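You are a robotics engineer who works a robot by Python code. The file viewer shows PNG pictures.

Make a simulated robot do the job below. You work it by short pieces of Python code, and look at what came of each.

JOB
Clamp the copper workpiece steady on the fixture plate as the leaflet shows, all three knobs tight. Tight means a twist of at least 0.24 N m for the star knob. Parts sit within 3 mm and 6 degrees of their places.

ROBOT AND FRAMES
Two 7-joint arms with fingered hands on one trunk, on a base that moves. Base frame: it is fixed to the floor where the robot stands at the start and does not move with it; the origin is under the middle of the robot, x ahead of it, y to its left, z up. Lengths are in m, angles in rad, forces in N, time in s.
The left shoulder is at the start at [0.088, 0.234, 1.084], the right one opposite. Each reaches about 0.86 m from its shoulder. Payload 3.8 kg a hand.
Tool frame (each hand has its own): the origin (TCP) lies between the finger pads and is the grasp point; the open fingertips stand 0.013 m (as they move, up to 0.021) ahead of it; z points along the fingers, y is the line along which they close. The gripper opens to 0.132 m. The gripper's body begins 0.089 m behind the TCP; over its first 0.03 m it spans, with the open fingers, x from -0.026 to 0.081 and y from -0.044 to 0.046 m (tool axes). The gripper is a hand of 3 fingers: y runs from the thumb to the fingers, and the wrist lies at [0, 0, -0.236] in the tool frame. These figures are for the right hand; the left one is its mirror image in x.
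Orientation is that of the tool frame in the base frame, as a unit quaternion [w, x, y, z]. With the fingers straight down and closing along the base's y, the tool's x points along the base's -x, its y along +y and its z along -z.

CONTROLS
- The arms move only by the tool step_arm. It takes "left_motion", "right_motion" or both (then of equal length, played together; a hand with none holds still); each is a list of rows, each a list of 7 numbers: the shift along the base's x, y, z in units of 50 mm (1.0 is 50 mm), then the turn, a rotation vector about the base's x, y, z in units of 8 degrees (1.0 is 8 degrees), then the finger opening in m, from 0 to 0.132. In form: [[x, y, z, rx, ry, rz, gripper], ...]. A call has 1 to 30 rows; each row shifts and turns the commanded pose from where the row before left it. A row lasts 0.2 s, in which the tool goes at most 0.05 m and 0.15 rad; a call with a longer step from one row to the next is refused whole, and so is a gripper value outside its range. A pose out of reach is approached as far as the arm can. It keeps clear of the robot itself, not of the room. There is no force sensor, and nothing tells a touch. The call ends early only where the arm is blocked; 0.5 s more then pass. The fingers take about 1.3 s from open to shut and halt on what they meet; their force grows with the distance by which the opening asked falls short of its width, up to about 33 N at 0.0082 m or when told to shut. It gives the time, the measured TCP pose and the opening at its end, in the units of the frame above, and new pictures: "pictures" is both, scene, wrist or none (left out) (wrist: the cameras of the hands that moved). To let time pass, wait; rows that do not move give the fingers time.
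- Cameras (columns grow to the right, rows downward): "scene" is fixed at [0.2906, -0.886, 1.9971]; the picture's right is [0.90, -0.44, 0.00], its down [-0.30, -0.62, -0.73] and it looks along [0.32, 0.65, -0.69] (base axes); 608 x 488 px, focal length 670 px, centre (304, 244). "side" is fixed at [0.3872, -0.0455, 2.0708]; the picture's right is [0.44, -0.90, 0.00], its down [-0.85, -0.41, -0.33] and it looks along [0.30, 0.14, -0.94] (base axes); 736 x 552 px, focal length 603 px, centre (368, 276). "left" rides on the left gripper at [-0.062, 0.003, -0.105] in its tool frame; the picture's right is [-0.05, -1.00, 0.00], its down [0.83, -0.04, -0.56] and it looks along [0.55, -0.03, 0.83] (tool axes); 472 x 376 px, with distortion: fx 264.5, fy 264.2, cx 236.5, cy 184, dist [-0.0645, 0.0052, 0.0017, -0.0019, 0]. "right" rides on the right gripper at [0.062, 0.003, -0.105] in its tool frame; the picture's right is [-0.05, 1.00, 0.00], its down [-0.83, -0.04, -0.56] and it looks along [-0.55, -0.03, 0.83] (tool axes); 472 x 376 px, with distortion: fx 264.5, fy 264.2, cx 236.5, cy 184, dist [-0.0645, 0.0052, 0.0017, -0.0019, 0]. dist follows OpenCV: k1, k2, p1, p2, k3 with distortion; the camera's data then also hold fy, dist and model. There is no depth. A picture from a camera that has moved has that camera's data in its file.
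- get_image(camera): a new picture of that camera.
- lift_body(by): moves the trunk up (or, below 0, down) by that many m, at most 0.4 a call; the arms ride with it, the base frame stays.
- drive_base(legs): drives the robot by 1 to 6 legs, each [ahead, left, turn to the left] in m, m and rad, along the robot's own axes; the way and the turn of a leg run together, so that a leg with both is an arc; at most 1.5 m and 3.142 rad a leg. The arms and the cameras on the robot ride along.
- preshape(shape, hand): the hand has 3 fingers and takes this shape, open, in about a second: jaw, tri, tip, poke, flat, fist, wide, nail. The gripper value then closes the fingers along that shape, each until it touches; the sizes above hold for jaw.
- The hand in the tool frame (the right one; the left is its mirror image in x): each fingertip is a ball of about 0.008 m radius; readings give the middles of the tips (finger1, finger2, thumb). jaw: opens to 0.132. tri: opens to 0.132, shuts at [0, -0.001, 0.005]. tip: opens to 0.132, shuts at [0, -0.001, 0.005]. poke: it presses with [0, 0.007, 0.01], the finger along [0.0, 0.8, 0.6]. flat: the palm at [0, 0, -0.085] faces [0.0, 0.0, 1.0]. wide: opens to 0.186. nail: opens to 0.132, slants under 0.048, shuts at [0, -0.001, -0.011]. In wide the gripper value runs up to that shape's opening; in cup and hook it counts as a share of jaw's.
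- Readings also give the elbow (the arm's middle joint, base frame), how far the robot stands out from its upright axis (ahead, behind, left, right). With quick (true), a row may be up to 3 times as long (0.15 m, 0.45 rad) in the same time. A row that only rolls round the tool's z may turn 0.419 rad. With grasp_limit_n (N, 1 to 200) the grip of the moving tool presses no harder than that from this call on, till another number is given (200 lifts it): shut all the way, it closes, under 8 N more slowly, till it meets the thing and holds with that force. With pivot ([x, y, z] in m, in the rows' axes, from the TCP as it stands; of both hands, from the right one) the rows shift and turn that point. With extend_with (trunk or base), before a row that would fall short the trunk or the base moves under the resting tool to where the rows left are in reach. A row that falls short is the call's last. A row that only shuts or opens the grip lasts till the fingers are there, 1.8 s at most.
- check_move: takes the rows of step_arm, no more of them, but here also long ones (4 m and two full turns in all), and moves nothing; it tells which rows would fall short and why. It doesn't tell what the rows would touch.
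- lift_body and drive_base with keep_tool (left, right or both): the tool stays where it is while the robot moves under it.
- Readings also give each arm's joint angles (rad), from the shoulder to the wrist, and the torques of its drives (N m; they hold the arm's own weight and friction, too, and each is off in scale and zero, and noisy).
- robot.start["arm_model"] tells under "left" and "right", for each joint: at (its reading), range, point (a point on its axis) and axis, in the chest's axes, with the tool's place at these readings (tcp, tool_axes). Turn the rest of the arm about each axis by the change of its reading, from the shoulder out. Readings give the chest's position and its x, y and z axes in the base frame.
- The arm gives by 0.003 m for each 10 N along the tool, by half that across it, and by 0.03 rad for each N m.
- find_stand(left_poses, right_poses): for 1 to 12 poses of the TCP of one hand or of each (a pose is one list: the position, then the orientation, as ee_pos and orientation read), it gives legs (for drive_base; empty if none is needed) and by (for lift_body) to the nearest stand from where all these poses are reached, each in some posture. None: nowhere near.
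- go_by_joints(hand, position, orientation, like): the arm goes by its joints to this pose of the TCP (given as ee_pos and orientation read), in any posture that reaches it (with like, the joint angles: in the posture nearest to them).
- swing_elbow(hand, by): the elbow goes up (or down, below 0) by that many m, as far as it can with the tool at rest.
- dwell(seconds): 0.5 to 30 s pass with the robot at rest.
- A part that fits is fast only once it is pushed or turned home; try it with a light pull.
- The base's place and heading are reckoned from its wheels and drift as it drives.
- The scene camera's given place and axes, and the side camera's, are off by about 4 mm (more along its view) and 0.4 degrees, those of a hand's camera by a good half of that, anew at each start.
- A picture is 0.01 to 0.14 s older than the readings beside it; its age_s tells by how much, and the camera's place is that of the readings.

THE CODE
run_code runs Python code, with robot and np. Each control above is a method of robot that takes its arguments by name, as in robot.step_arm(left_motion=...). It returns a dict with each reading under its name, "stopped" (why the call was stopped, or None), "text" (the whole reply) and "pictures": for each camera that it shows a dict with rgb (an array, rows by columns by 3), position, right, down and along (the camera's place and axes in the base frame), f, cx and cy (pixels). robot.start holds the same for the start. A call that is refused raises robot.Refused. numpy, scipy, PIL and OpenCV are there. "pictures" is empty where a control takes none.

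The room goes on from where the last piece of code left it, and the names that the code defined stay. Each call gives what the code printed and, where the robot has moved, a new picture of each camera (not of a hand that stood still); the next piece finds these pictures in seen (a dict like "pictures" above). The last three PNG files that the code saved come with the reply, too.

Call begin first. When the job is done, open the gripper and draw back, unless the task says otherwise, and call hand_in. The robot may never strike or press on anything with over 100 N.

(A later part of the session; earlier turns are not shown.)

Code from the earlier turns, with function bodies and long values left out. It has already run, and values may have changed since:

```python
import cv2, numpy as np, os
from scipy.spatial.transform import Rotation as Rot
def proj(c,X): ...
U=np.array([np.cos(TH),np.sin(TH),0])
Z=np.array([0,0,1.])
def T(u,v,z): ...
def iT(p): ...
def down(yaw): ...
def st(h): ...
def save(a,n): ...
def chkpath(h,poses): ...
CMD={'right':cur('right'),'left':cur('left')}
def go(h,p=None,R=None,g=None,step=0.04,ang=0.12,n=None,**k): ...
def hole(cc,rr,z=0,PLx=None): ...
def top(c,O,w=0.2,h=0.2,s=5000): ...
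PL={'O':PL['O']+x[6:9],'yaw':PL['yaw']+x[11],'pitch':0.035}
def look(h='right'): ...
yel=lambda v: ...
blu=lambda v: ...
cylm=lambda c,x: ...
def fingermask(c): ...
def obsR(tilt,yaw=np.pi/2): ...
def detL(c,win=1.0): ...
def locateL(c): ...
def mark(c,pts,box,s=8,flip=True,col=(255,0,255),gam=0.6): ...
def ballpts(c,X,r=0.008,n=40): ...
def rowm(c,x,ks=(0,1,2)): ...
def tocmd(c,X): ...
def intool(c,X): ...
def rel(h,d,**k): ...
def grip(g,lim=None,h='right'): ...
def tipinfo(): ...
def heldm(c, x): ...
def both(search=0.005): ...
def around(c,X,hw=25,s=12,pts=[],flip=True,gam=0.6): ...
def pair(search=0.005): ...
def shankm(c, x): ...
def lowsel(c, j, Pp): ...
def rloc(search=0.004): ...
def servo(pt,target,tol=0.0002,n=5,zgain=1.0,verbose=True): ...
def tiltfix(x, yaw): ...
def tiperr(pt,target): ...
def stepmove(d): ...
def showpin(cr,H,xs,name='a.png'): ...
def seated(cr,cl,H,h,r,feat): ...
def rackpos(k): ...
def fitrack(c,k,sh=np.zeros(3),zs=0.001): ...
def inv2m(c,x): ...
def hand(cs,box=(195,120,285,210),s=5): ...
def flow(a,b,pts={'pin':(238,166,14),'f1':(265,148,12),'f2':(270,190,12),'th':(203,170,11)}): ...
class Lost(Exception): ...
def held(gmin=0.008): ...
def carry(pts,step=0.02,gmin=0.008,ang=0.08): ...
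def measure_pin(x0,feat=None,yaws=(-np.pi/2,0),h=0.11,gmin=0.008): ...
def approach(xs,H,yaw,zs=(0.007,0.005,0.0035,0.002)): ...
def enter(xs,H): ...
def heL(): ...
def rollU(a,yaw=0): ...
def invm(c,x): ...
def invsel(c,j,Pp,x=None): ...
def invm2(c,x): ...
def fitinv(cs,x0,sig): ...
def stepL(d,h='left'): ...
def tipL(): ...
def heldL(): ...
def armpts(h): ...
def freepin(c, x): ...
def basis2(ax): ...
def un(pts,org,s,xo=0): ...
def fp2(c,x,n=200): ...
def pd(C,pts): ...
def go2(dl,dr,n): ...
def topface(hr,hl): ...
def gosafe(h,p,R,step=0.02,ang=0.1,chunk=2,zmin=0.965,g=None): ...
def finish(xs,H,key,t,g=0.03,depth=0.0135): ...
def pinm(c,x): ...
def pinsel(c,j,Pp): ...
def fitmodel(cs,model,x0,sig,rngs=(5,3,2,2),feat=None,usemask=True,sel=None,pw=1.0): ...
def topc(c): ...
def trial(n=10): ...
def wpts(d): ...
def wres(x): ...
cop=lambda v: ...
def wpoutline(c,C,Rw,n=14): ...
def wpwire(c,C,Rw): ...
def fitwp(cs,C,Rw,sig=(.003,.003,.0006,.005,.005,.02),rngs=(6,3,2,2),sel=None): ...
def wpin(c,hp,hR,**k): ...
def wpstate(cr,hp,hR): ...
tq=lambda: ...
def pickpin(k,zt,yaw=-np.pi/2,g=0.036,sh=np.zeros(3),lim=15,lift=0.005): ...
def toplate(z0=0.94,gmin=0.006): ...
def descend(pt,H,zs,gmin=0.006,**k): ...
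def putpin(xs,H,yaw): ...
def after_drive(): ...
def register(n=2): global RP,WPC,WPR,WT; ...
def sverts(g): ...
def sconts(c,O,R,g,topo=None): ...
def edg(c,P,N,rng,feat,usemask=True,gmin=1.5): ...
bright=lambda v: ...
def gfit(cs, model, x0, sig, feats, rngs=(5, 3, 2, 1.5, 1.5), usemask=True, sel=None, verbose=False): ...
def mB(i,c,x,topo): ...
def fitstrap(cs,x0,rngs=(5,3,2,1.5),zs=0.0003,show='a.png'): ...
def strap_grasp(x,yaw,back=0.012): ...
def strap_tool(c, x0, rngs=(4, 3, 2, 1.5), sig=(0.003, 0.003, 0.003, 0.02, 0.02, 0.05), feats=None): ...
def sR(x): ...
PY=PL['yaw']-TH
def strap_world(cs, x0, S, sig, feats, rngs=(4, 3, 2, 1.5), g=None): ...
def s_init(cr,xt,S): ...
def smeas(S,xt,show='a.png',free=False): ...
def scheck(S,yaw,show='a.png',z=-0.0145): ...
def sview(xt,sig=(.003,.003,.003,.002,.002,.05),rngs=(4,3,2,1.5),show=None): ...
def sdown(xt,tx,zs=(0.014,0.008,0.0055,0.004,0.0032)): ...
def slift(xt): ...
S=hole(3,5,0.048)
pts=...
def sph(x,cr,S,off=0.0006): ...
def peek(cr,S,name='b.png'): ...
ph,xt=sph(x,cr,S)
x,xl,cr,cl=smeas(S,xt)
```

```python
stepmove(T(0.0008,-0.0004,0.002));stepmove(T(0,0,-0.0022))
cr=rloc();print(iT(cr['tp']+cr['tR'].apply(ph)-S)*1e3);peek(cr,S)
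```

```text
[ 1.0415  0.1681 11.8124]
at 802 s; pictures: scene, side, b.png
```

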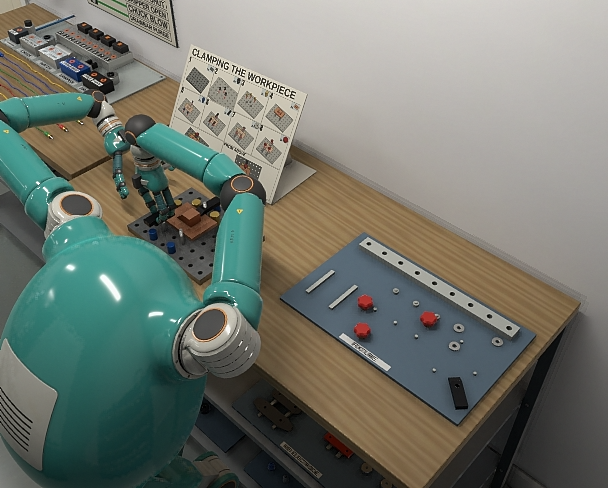

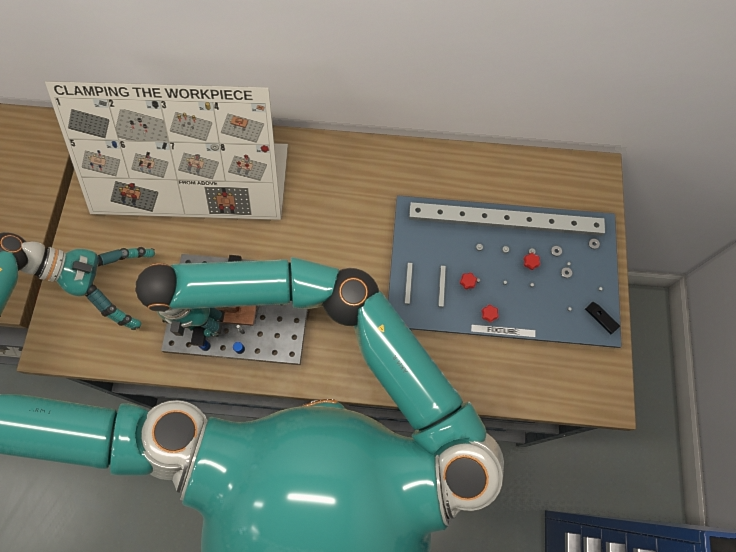

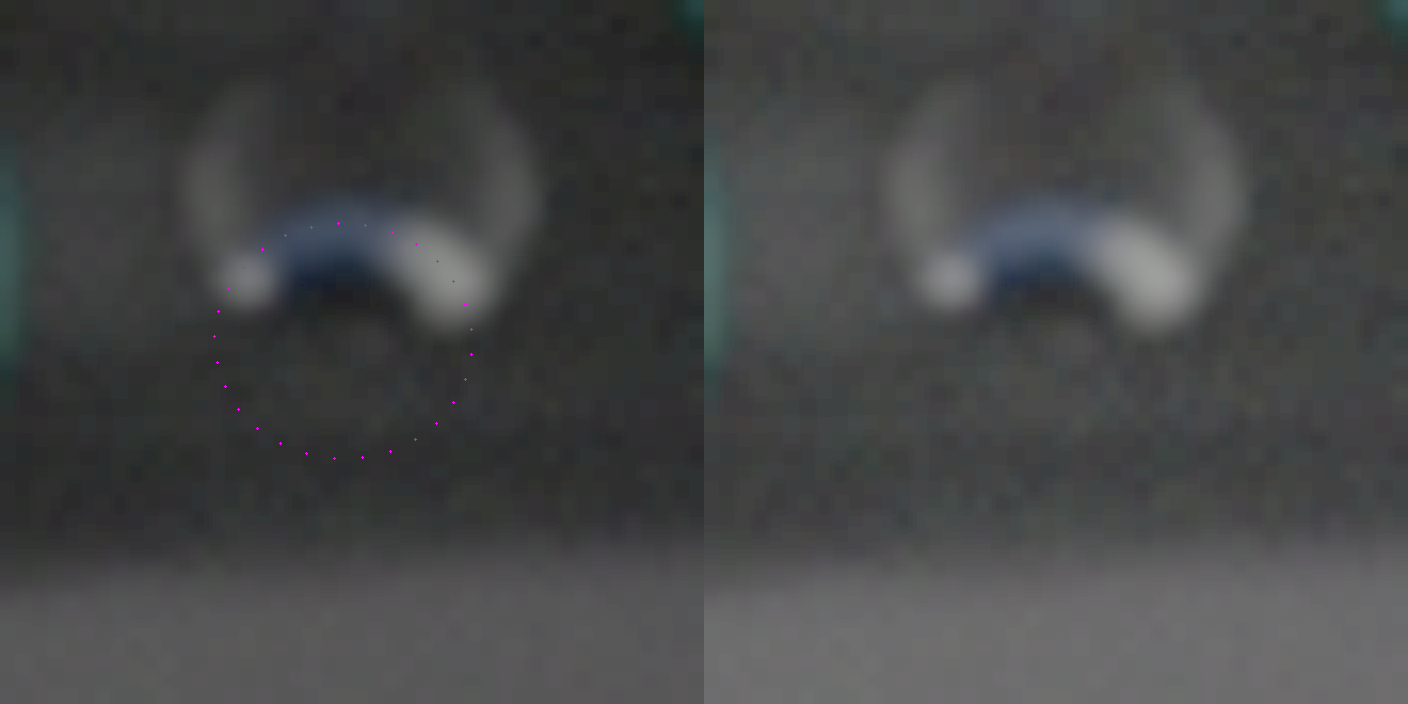

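```python
S2=S+T(0.0005,-0.0002,0)
cr,e=descend(ph,S2,[0.0105,0.009,0.007,0.004],gain=0.6,gmin=0.018)
xt2=sview(xt,sig=(.003,.003,.003,.04,.04,.05));peek(cr,S)
if abs(e[2]-4)<1.2 and abs(xt2[2]-xt[2])<0.002:
    cr,e=descend(ph,S2,[0.0,-0.004,-0.008,-0.011,-0.0125],gain=0.5,gmin=0.018)
x,xl,cr,cl=smeas(S,xt);tipinfo()
```

```text
z10.5 [ 0.19  0.44 10.58] 10 0.044
 z9.0 [0.16 0.39 9.07] 10 0.059
 z7.0 [0.24 0.51 6.9 ] 10 0.071
 z4.0 [0.16 0.5  4.35] 10 0.077
[9.  0.3 4. ] [0.1 0.5 0.5] 0.22 108 z 0.9322 0.9344 [19.58  9.86  6.5  -3.46]
 z0.0 [ 0.32  0.68 -0.25] 9 0.07
 z-4.0 [ 0.07 -0.21 -4.84] 7 0.118
 z-8.0 [-0.06 -0.1  -7.59] 6 0.117
 z-11.0 [  0.     0.03 -11.82] 6 0.181
 z-12.5 [ -0.12  -0.19 -11.32] 5 0.151
pred  [ -0.24  -0.39 -11.32] rot [ 1.37 -1.69 -0.65] 5 0.134
left  [  1.09  -0.39 -11.79] rot [ 1.37 -3.58 -0.65] 0.41 47
both  [ -0.41  -0.48 -12.3 ] rot [ 3.04 -3.08 -0.88] 0.31 140
g 0.0217 tips [[11.9, 18.2, 4.5], [-11.9, 17.9, 4.2], [-0.1, -18.2, 4.4]] err (array([-1.2, -0.2,  0.9]), array([-0.02, -0.11, -0.13]))
at 809 s; pictures: scene, right, side, b.png, a.png
```

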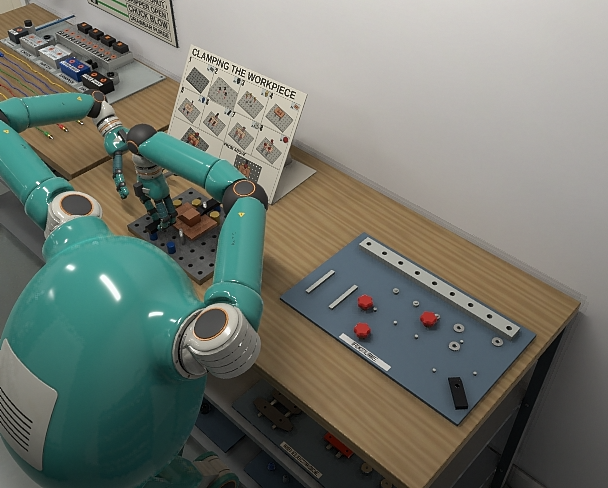

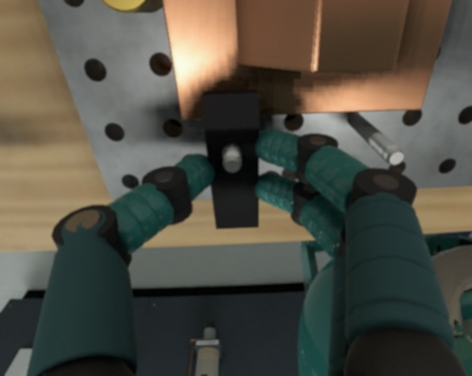

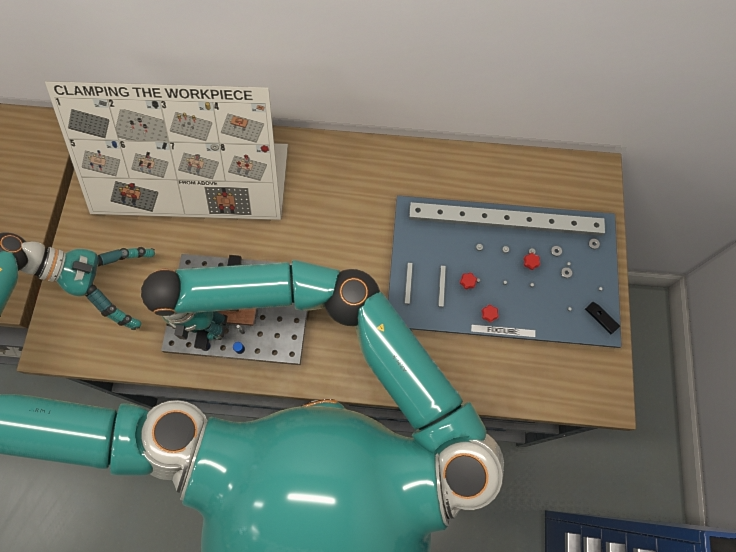

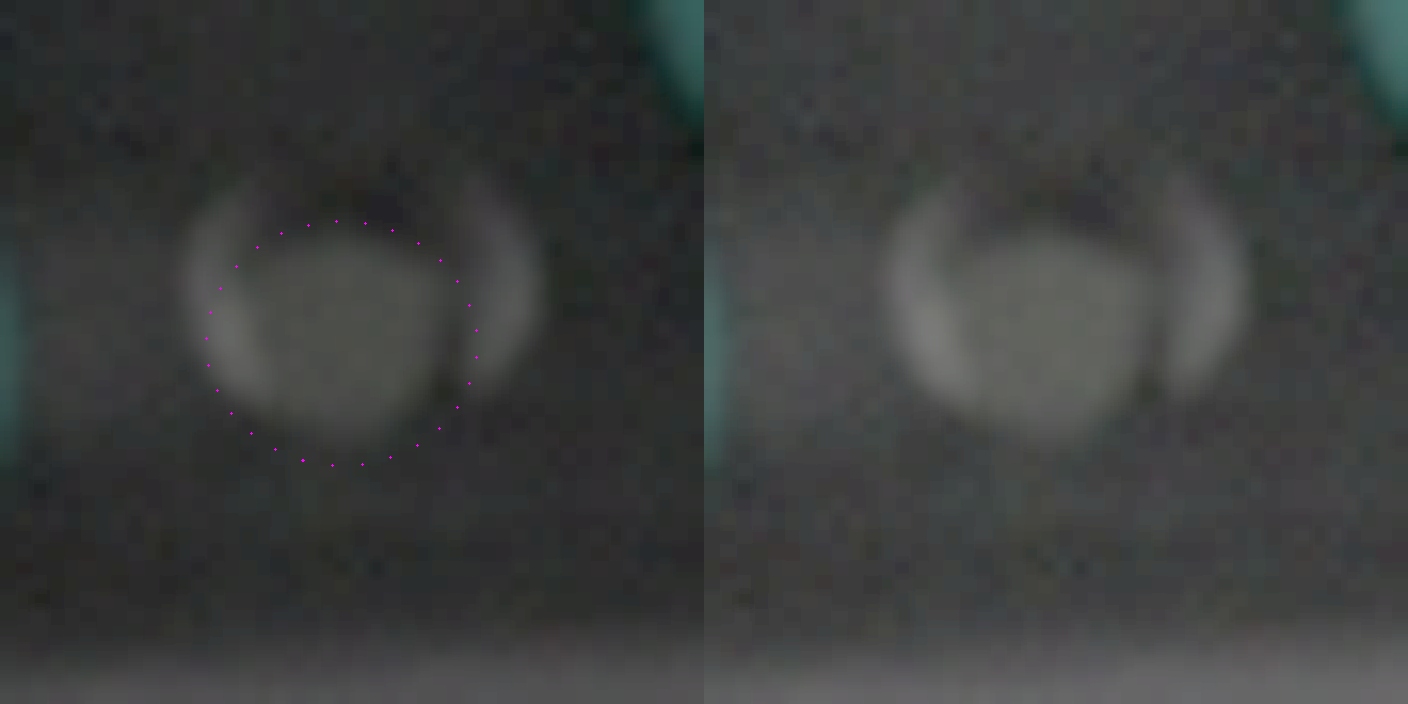

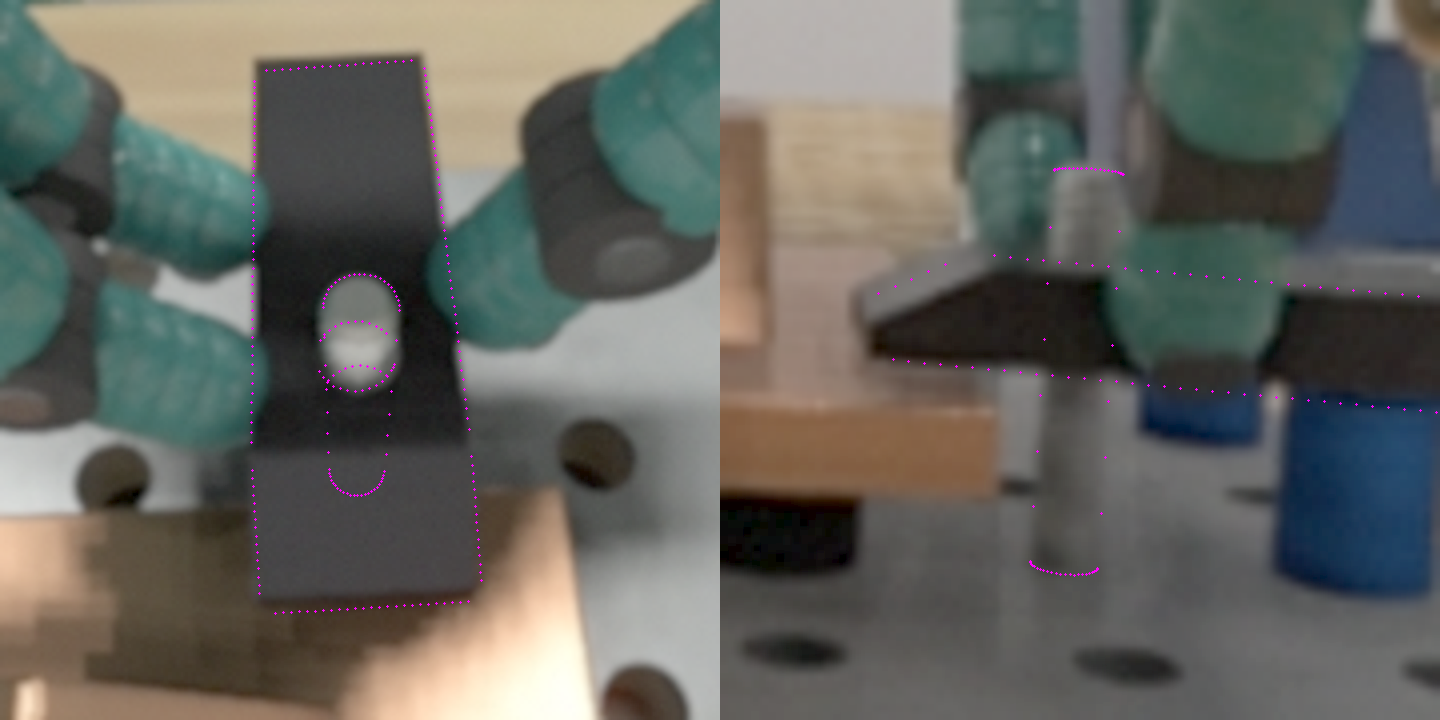

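```python
grip(0.030);robot.dwell(seconds=0.5);tipinfo()
rel('right',0.02*Z,step=0.005);grip(0.06);rel('right',0.02*Z,step=0.01);robot.dwell(seconds=0.5)
x,cr,cl=scheck(S,0.0)
```

```text
g 0.0297 tips [[12.0, 22.0, 4.5], [-12.2, 22.0, 5.4], [0.2, -24.1, 3.3]] err (array([-1.3, -0.2,  1. ]), array([-0.02, -0.11, -0.13]))
strap [  0.26   0.11 -12.93] [-0.34 -0.15 -0.68] 0.3 183 12
at 815 s; pictures: scene, right, side, a.png
```

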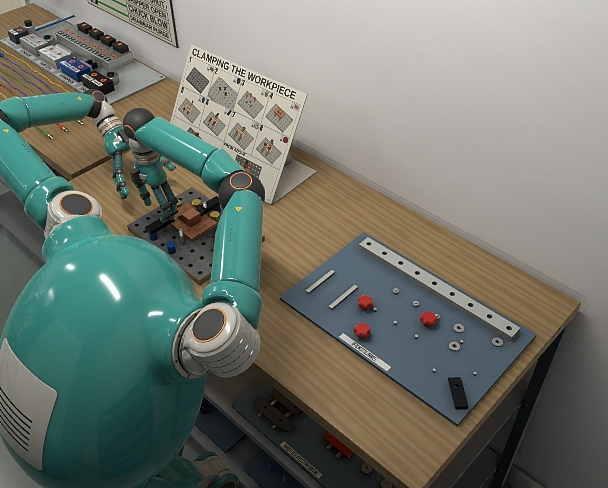

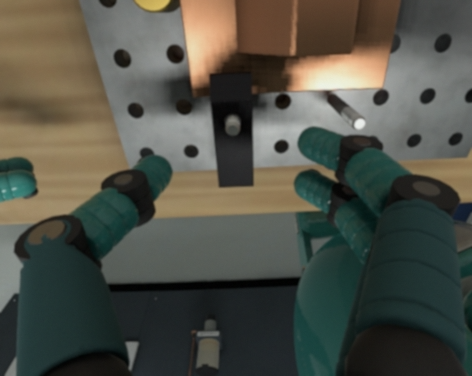

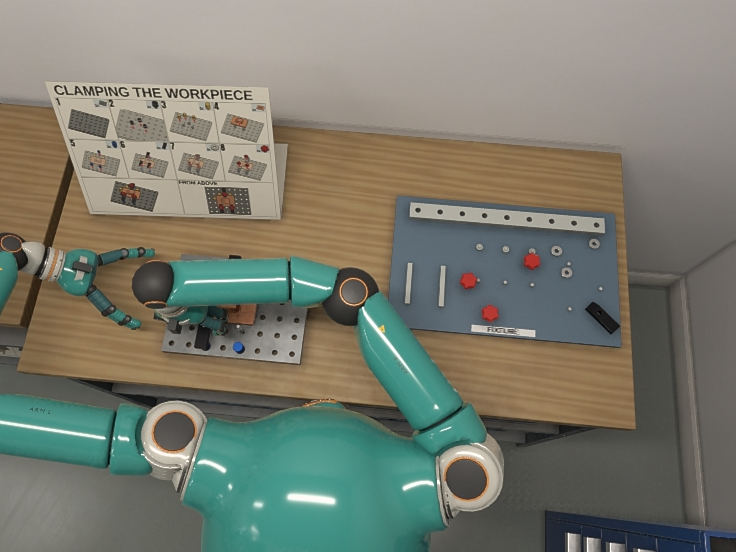

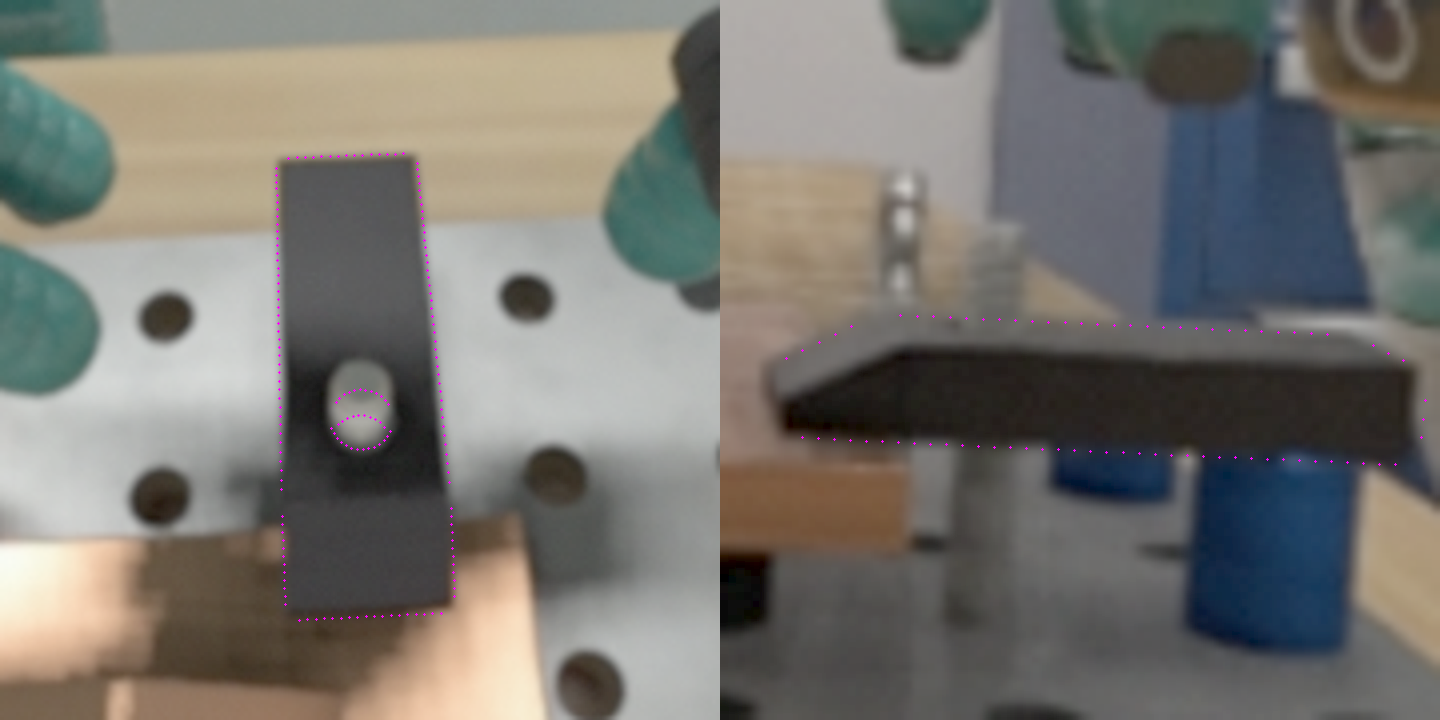

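```python
go('right',T(0.63,0.10,0.99),down(2.4),g=0.06)
go('right',T(0.66,-0.05,0.99),down(1.2))
go('right',T(0.70,-0.25,0.98),down(0.7))
print(chkpath('right',[(T(0.715,-0.63,0.94),down(0.7)),(T(0.715,-0.63,0.883),down(0.7))]))
go('right',T(0.715,-0.63,0.94),down(0.7));robot.dwell(seconds=0.5);cC=[look('right')];st('right')
save(np.clip(255*(top(cC[0],T(0.72,-0.63,0.879),0.16,0.14,5000)/255.)**0.7,0,255).astype('u1'),'a.png')
```

```text
every row is in reach
right uvz [ 0.7141 -0.6331  0.9384] rot [ 0.09 -0.14 40.11] g 0.0594 q [1.649, 2.019, -1.19, 1.717, 1.894, -1.536, -2.138]
at 824 s; pictures: scene, right, side, a.png
```

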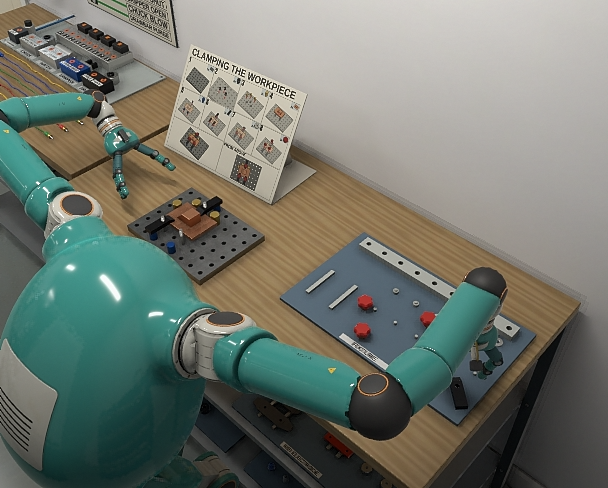

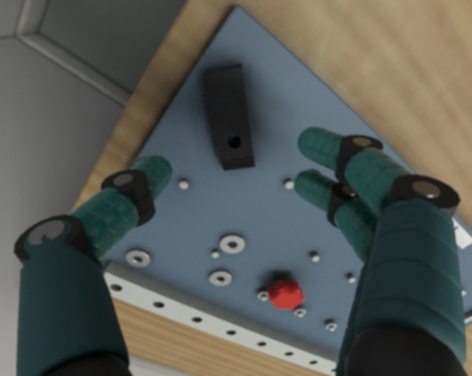

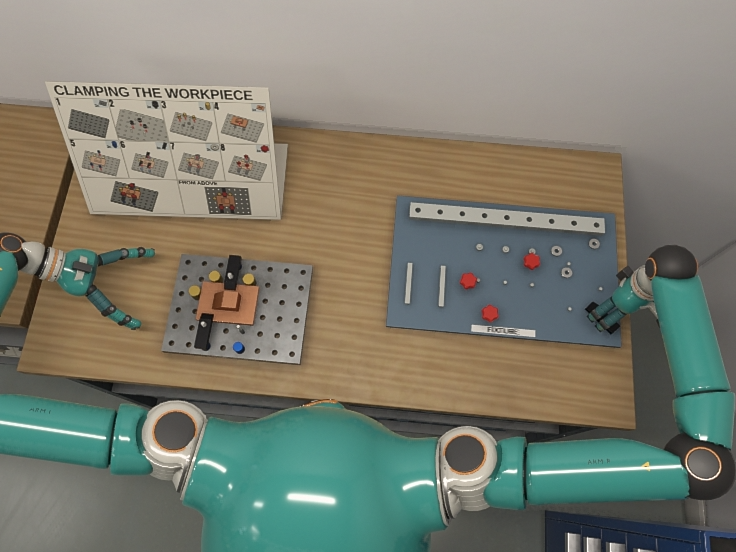

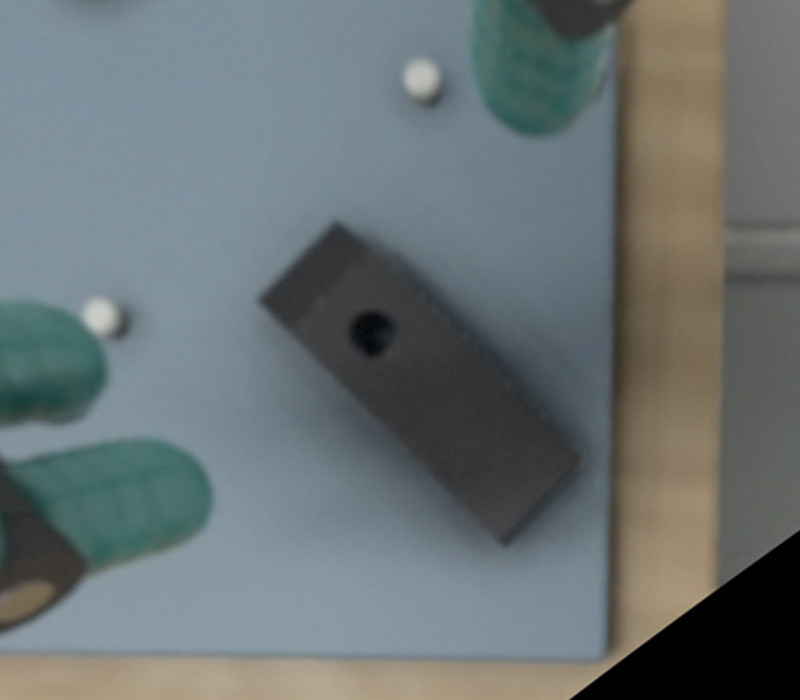

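```python
xC=fitstrap(cC,[0.7232,-0.6245,0.879,np.radians(44.5)],rngs=(6,4,3,2,1.5),show=None)
pg,Rg=strap_grasp(xC,xC[3],back=0.009)
go('right',pg+0.908*Z,Rg,g=0.035,step=0.012);robot.dwell(seconds=0.5)
xt=sview(np.array([-0.009,-0.0005,0.029,0,0,np.pi]),rngs=(7,5,3,2,1.5),show='a.png');st('right')
```

```text
strap [ 0.7231 -0.6252  0.8795  0.7851] 0.2751996307568851 117
[-10.2   0.1  26.1] [  0.   -0.  178.8] 0.36 113 z 0.908 0.9082 [ 7.45 11.48  6.56 -4.28]
right uvz [ 0.7167 -0.6335  0.9082] rot [-0.12  0.02 45.01] g 0.033 q [1.6, 2.012, -1.236, 1.738, 1.881, -1.44, -2.224]
at 825 s; pictures: scene, right, side, a.png
```

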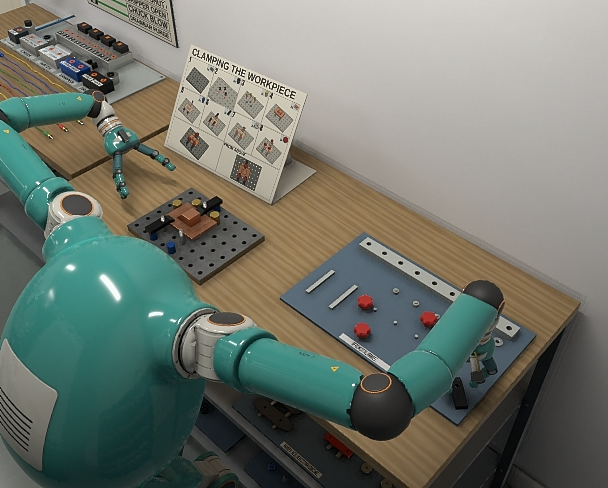

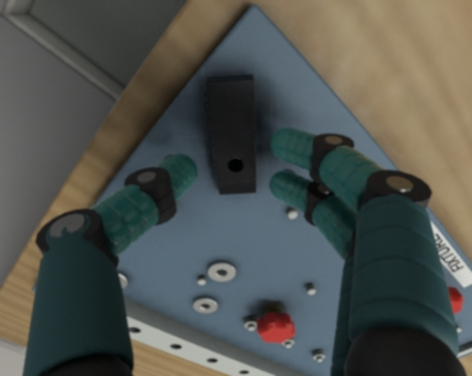

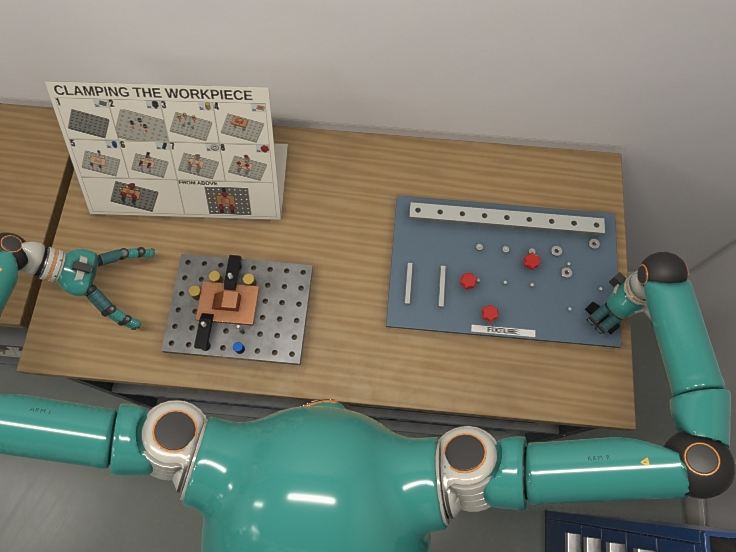

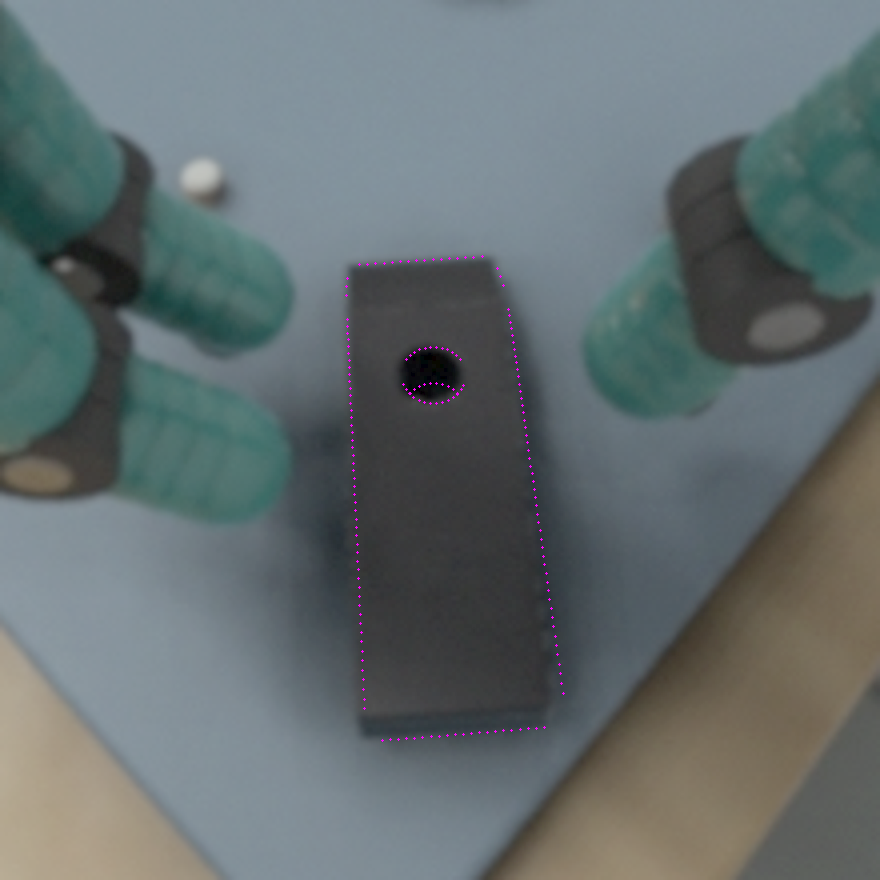

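```python
xt=np.array([-0.0098,0.0003,0.0275,0,0,np.pi])
stepmove(CMD['right'][1].apply([0,0.0006,0.014]));xt[2]-=0.014;xt[1]-=0.0006
for z in (0.889,0.886,0.8845,0.8835,0.8825):
    d=z-CMD['right'][0][2];stepmove(d*Z);xt[2]+=d;xt=sview(xt,rngs=(3,2,1.5),show='a.png')
```

```text
[-10.4   0.1   7.2] [  0.    0.1 180.2] 0.17 100 z 0.889 0.8888 [ 8.37 11.46  6.72 -4.59]
[-10.4   0.1   4.6] [  0.    0.1 179.8] 0.14 97 z 0.886 0.8863 [ 7.85 10.87  6.62 -4.57]
[-10.4   0.1   3.1] [  0.    0.1 180. ] 0.13 97 z 0.8845 0.8841 [ 7.94 10.87  6.48 -4.55]
[-10.4   0.    2.9] [  0.    0.1 179.7] 0.18 100 z 0.8835 0.8838 [ 7.54  9.96  6.07 -4.77]
[-10.3  -0.2   2.7] [  0.    0.2 180.1] 0.18 107 z 0.8825 0.8834 [ 6.74 10.17  5.31 -4.01]
at 831 s; pictures: scene, right, side, a.png
```

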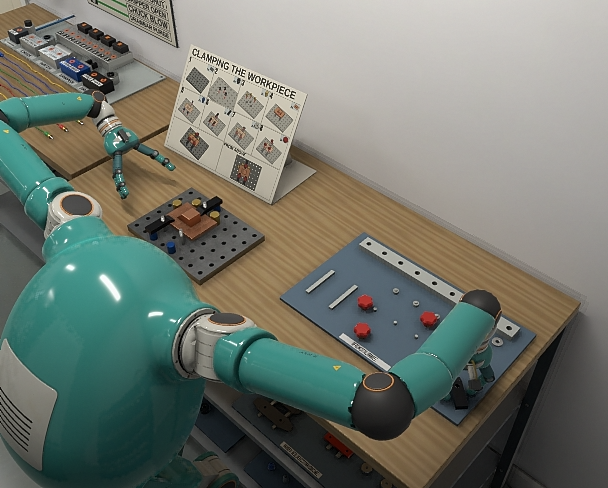

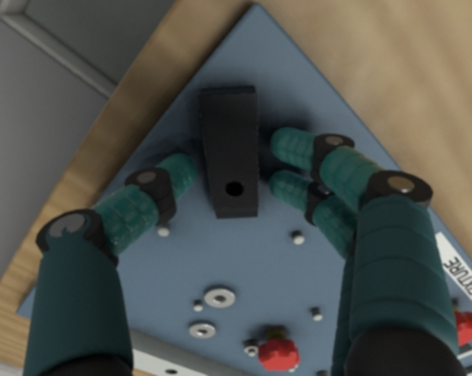

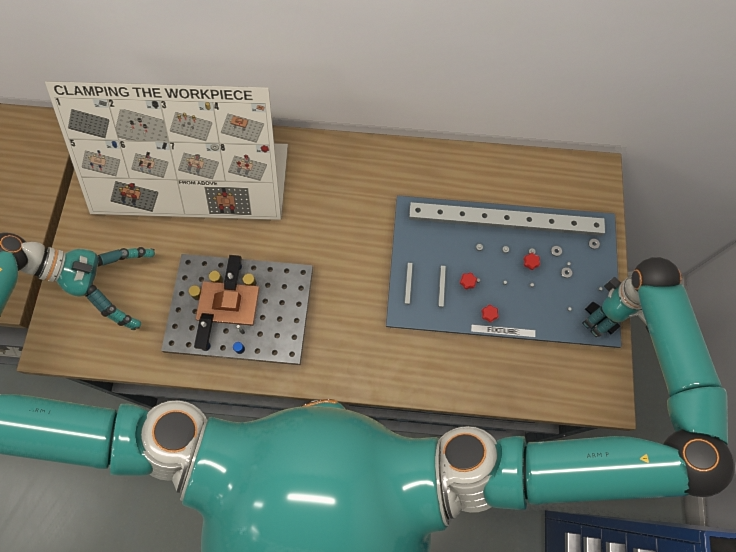

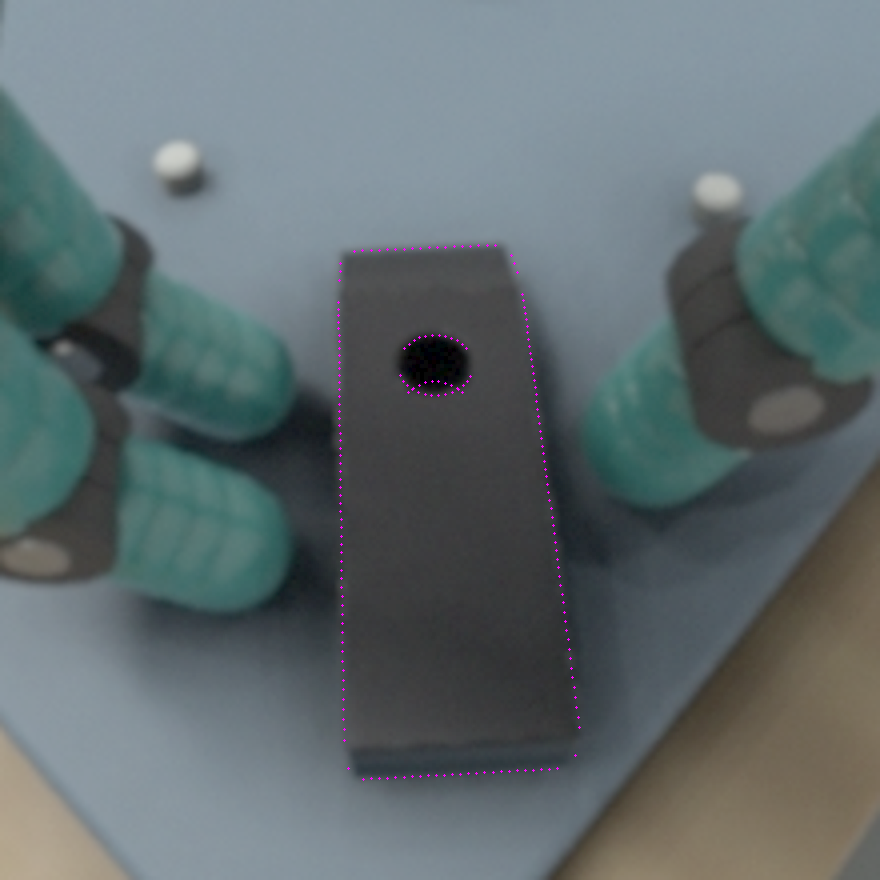

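```python
stepmove(0.0012*Z)
xt=slift(xt)
S=hole(5,5,0.048)
pts=[(T(0.715,-0.62,0.93),down(0.7)),(T(0.72,-0.45,0.935),down(0.5)),(T(0.70,-0.28,0.935),down(0.3)),(T(0.66,-0.1,0.935),down(0.1)),(T(0.63,0.0,0.965),down(PY)),(S+0.035*Z-0.010*U,down(PY))]
t=chkpath('right',pts+[(S-0.015*Z-0.01*U,down(PY))]);print(t)
if 'fall short' not in t:
    carry(pts,gmin=0.018);robot.dwell(seconds=0.5);st('right')
    xt=sview(xt,sig=(.003,.003,.003,.04,.04,.05))
    x,xl,cr,cl=smeas(S,xt,show='b.png')
```

```text
g 0.0221 tips [[11.9, 23.9, 6.3], [-12.4, 19.3, 5.7], [0.1, -20.7, 5.3]] err (array([-3.6, -0.9,  2.5]), array([ 0.09,  0.14, -0.07]))
[-10.3  -0.    3.5] [  0.2   0.6 179.6] 0.21 97 z 0.8837 0.8862 [ 7.22  9.53  5.92 -5.02]
g 0.0206 tips [[12.4, 16.3, 4.7], [-11.9, 16.9, 5.5], [0.5, -18.0, 4.5]] err (array([-1.3, -3.5,  0.7]), array([ 0.02, -0.11,  0.02]))
[-10.9  -0.    4.5] [ -1.2   0.4 179.5] 0.2 100 z 0.9037 0.9044 [ 9.01 11.7   7.07 -5.01]
every row is in reach
 g 0.0206 g 0.0198 g 0.0198 g 0.0198 g 0.0202 g 0.0202
right uvz [0.6118 0.094  0.962 ] rot [-0.25 -0.07 -0.99] g 0.0202 q [2.395, 0.164, -1.215, 1.489, 1.843, -1.632, 0.309]
[-11.1  -0.1   3.9] [ -0.6  -0.1 180. ] 0.17 137 z 0.9605 0.962 [19.21 10.18  7.37 -4.16]
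pred  [ 1.13 -2.66 30.67] rot [-0.86  0.05 -0.15] 18 0.077
left  [ 1.   -2.66 31.05] rot [-0.86  0.68 -0.15] 0.1 37
both  [ 1.06 -2.66 30.95] rot [-0.2   0.41 -0.18] 0.18 177
at 846 s; pictures: scene, right, side, a.png, b.png
```

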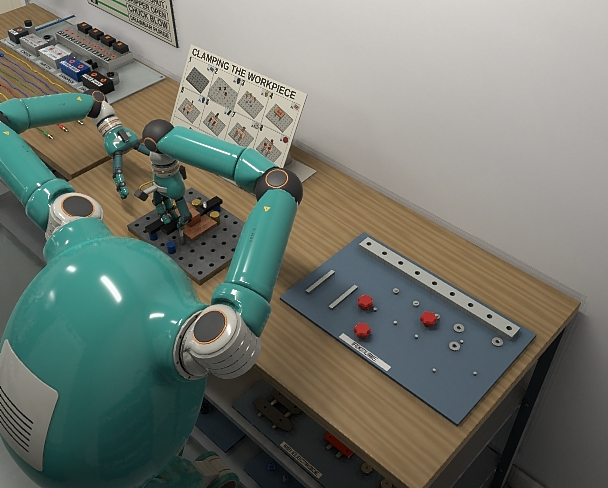

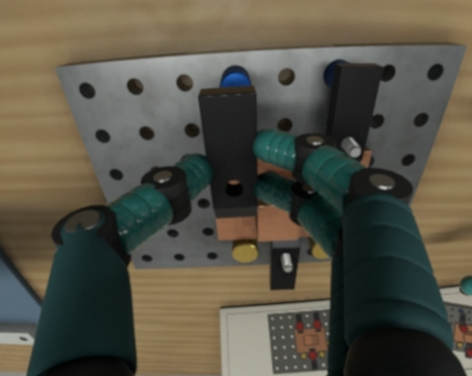

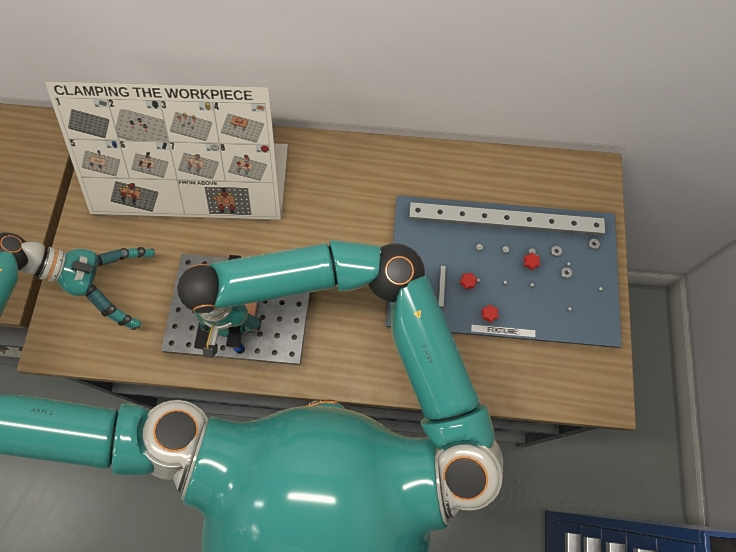

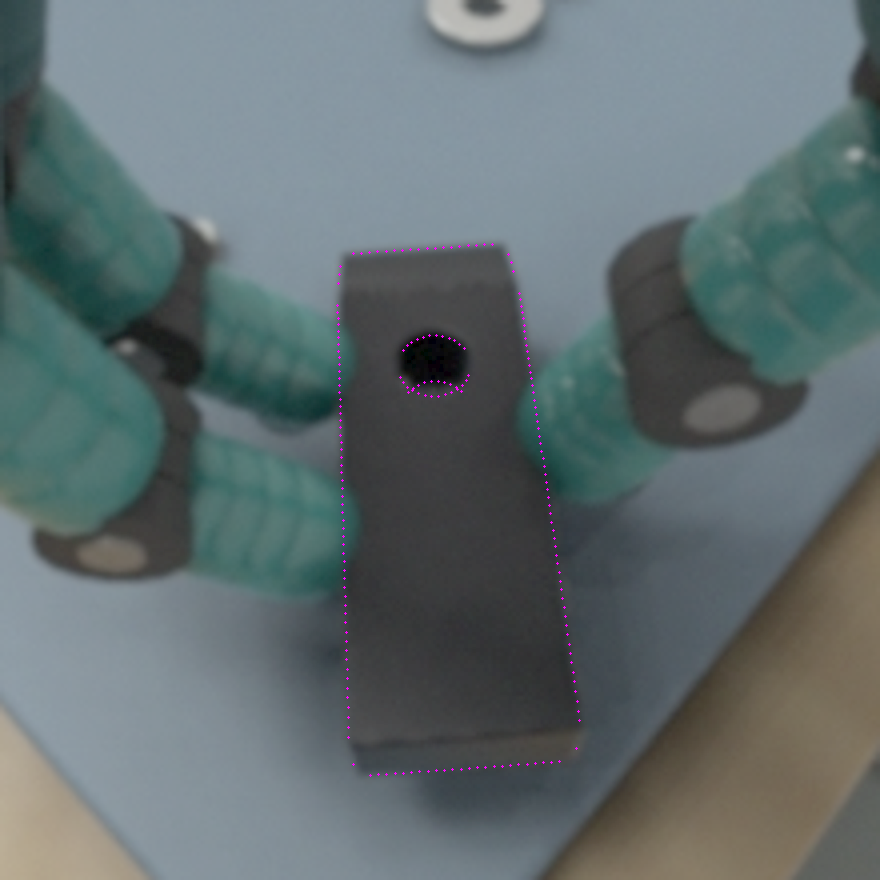

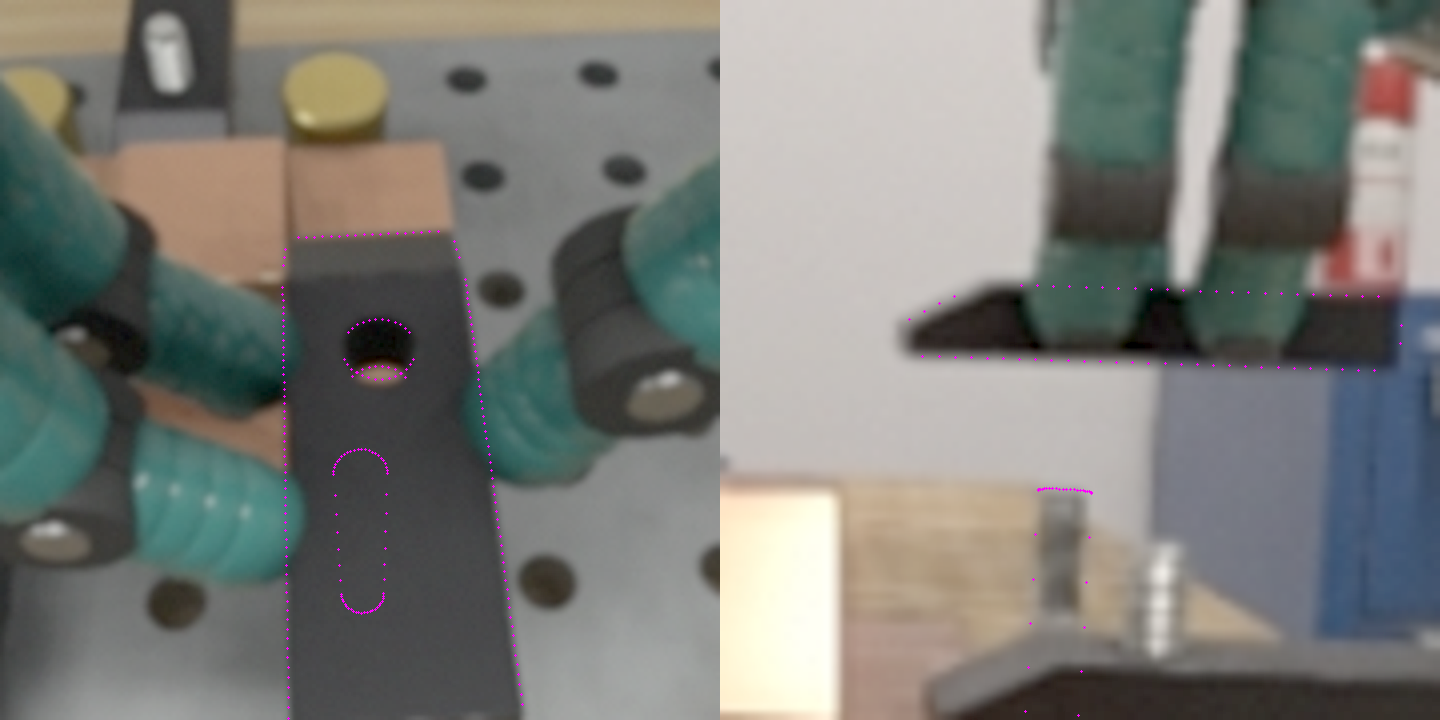

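```python
ph,xt=sph(x,cr,S,off=0.0001);print(ph*1e3,xt)
cr,e=descend(ph,S,[0.024,0.018,0.015,0.013,0.0115],gain=0.9,gmin=0.018)
x,xl,cr,cl=smeas(S,xt);peek(cr,S);st('right')
```

```text
[-11.1373  -0.1552   3.6464] [-0.011  -0.0002  0.0036  0.0013 -0.0088 -3.1413]
 z24.0 [ 0.51  0.49 24.48] 17 0.075
 z18.0 [ 0.76  0.53 17.86] 17 0.068
 z15.0 [ 0.19 -0.17 14.98] 17 0.075
 z13.0 [ 0.22 -0.23 13.35] 16 0.074
 z11.5 [-0.42  0.63 11.26] 17 0.06
pred  [-0.53  0.61 11.25] rot [-0.25  0.43 -0.19] 17 0.064
left  [-0.37  0.61 11.22] rot [-0.25  0.64 -0.19] 0.17 38
both  [-0.45  0.63 11.23] rot [ 0.04  0.42 -0.11] 0.17 155
right uvz [0.6117 0.0969 0.9417] rot [-0.13 -0.09 -0.99] g 0.0202 q [2.365, 0.148, -1.239, 1.503, 1.813, -1.606, 0.321]
at 851 s; pictures: scene, right, side, a.png, b.png
```

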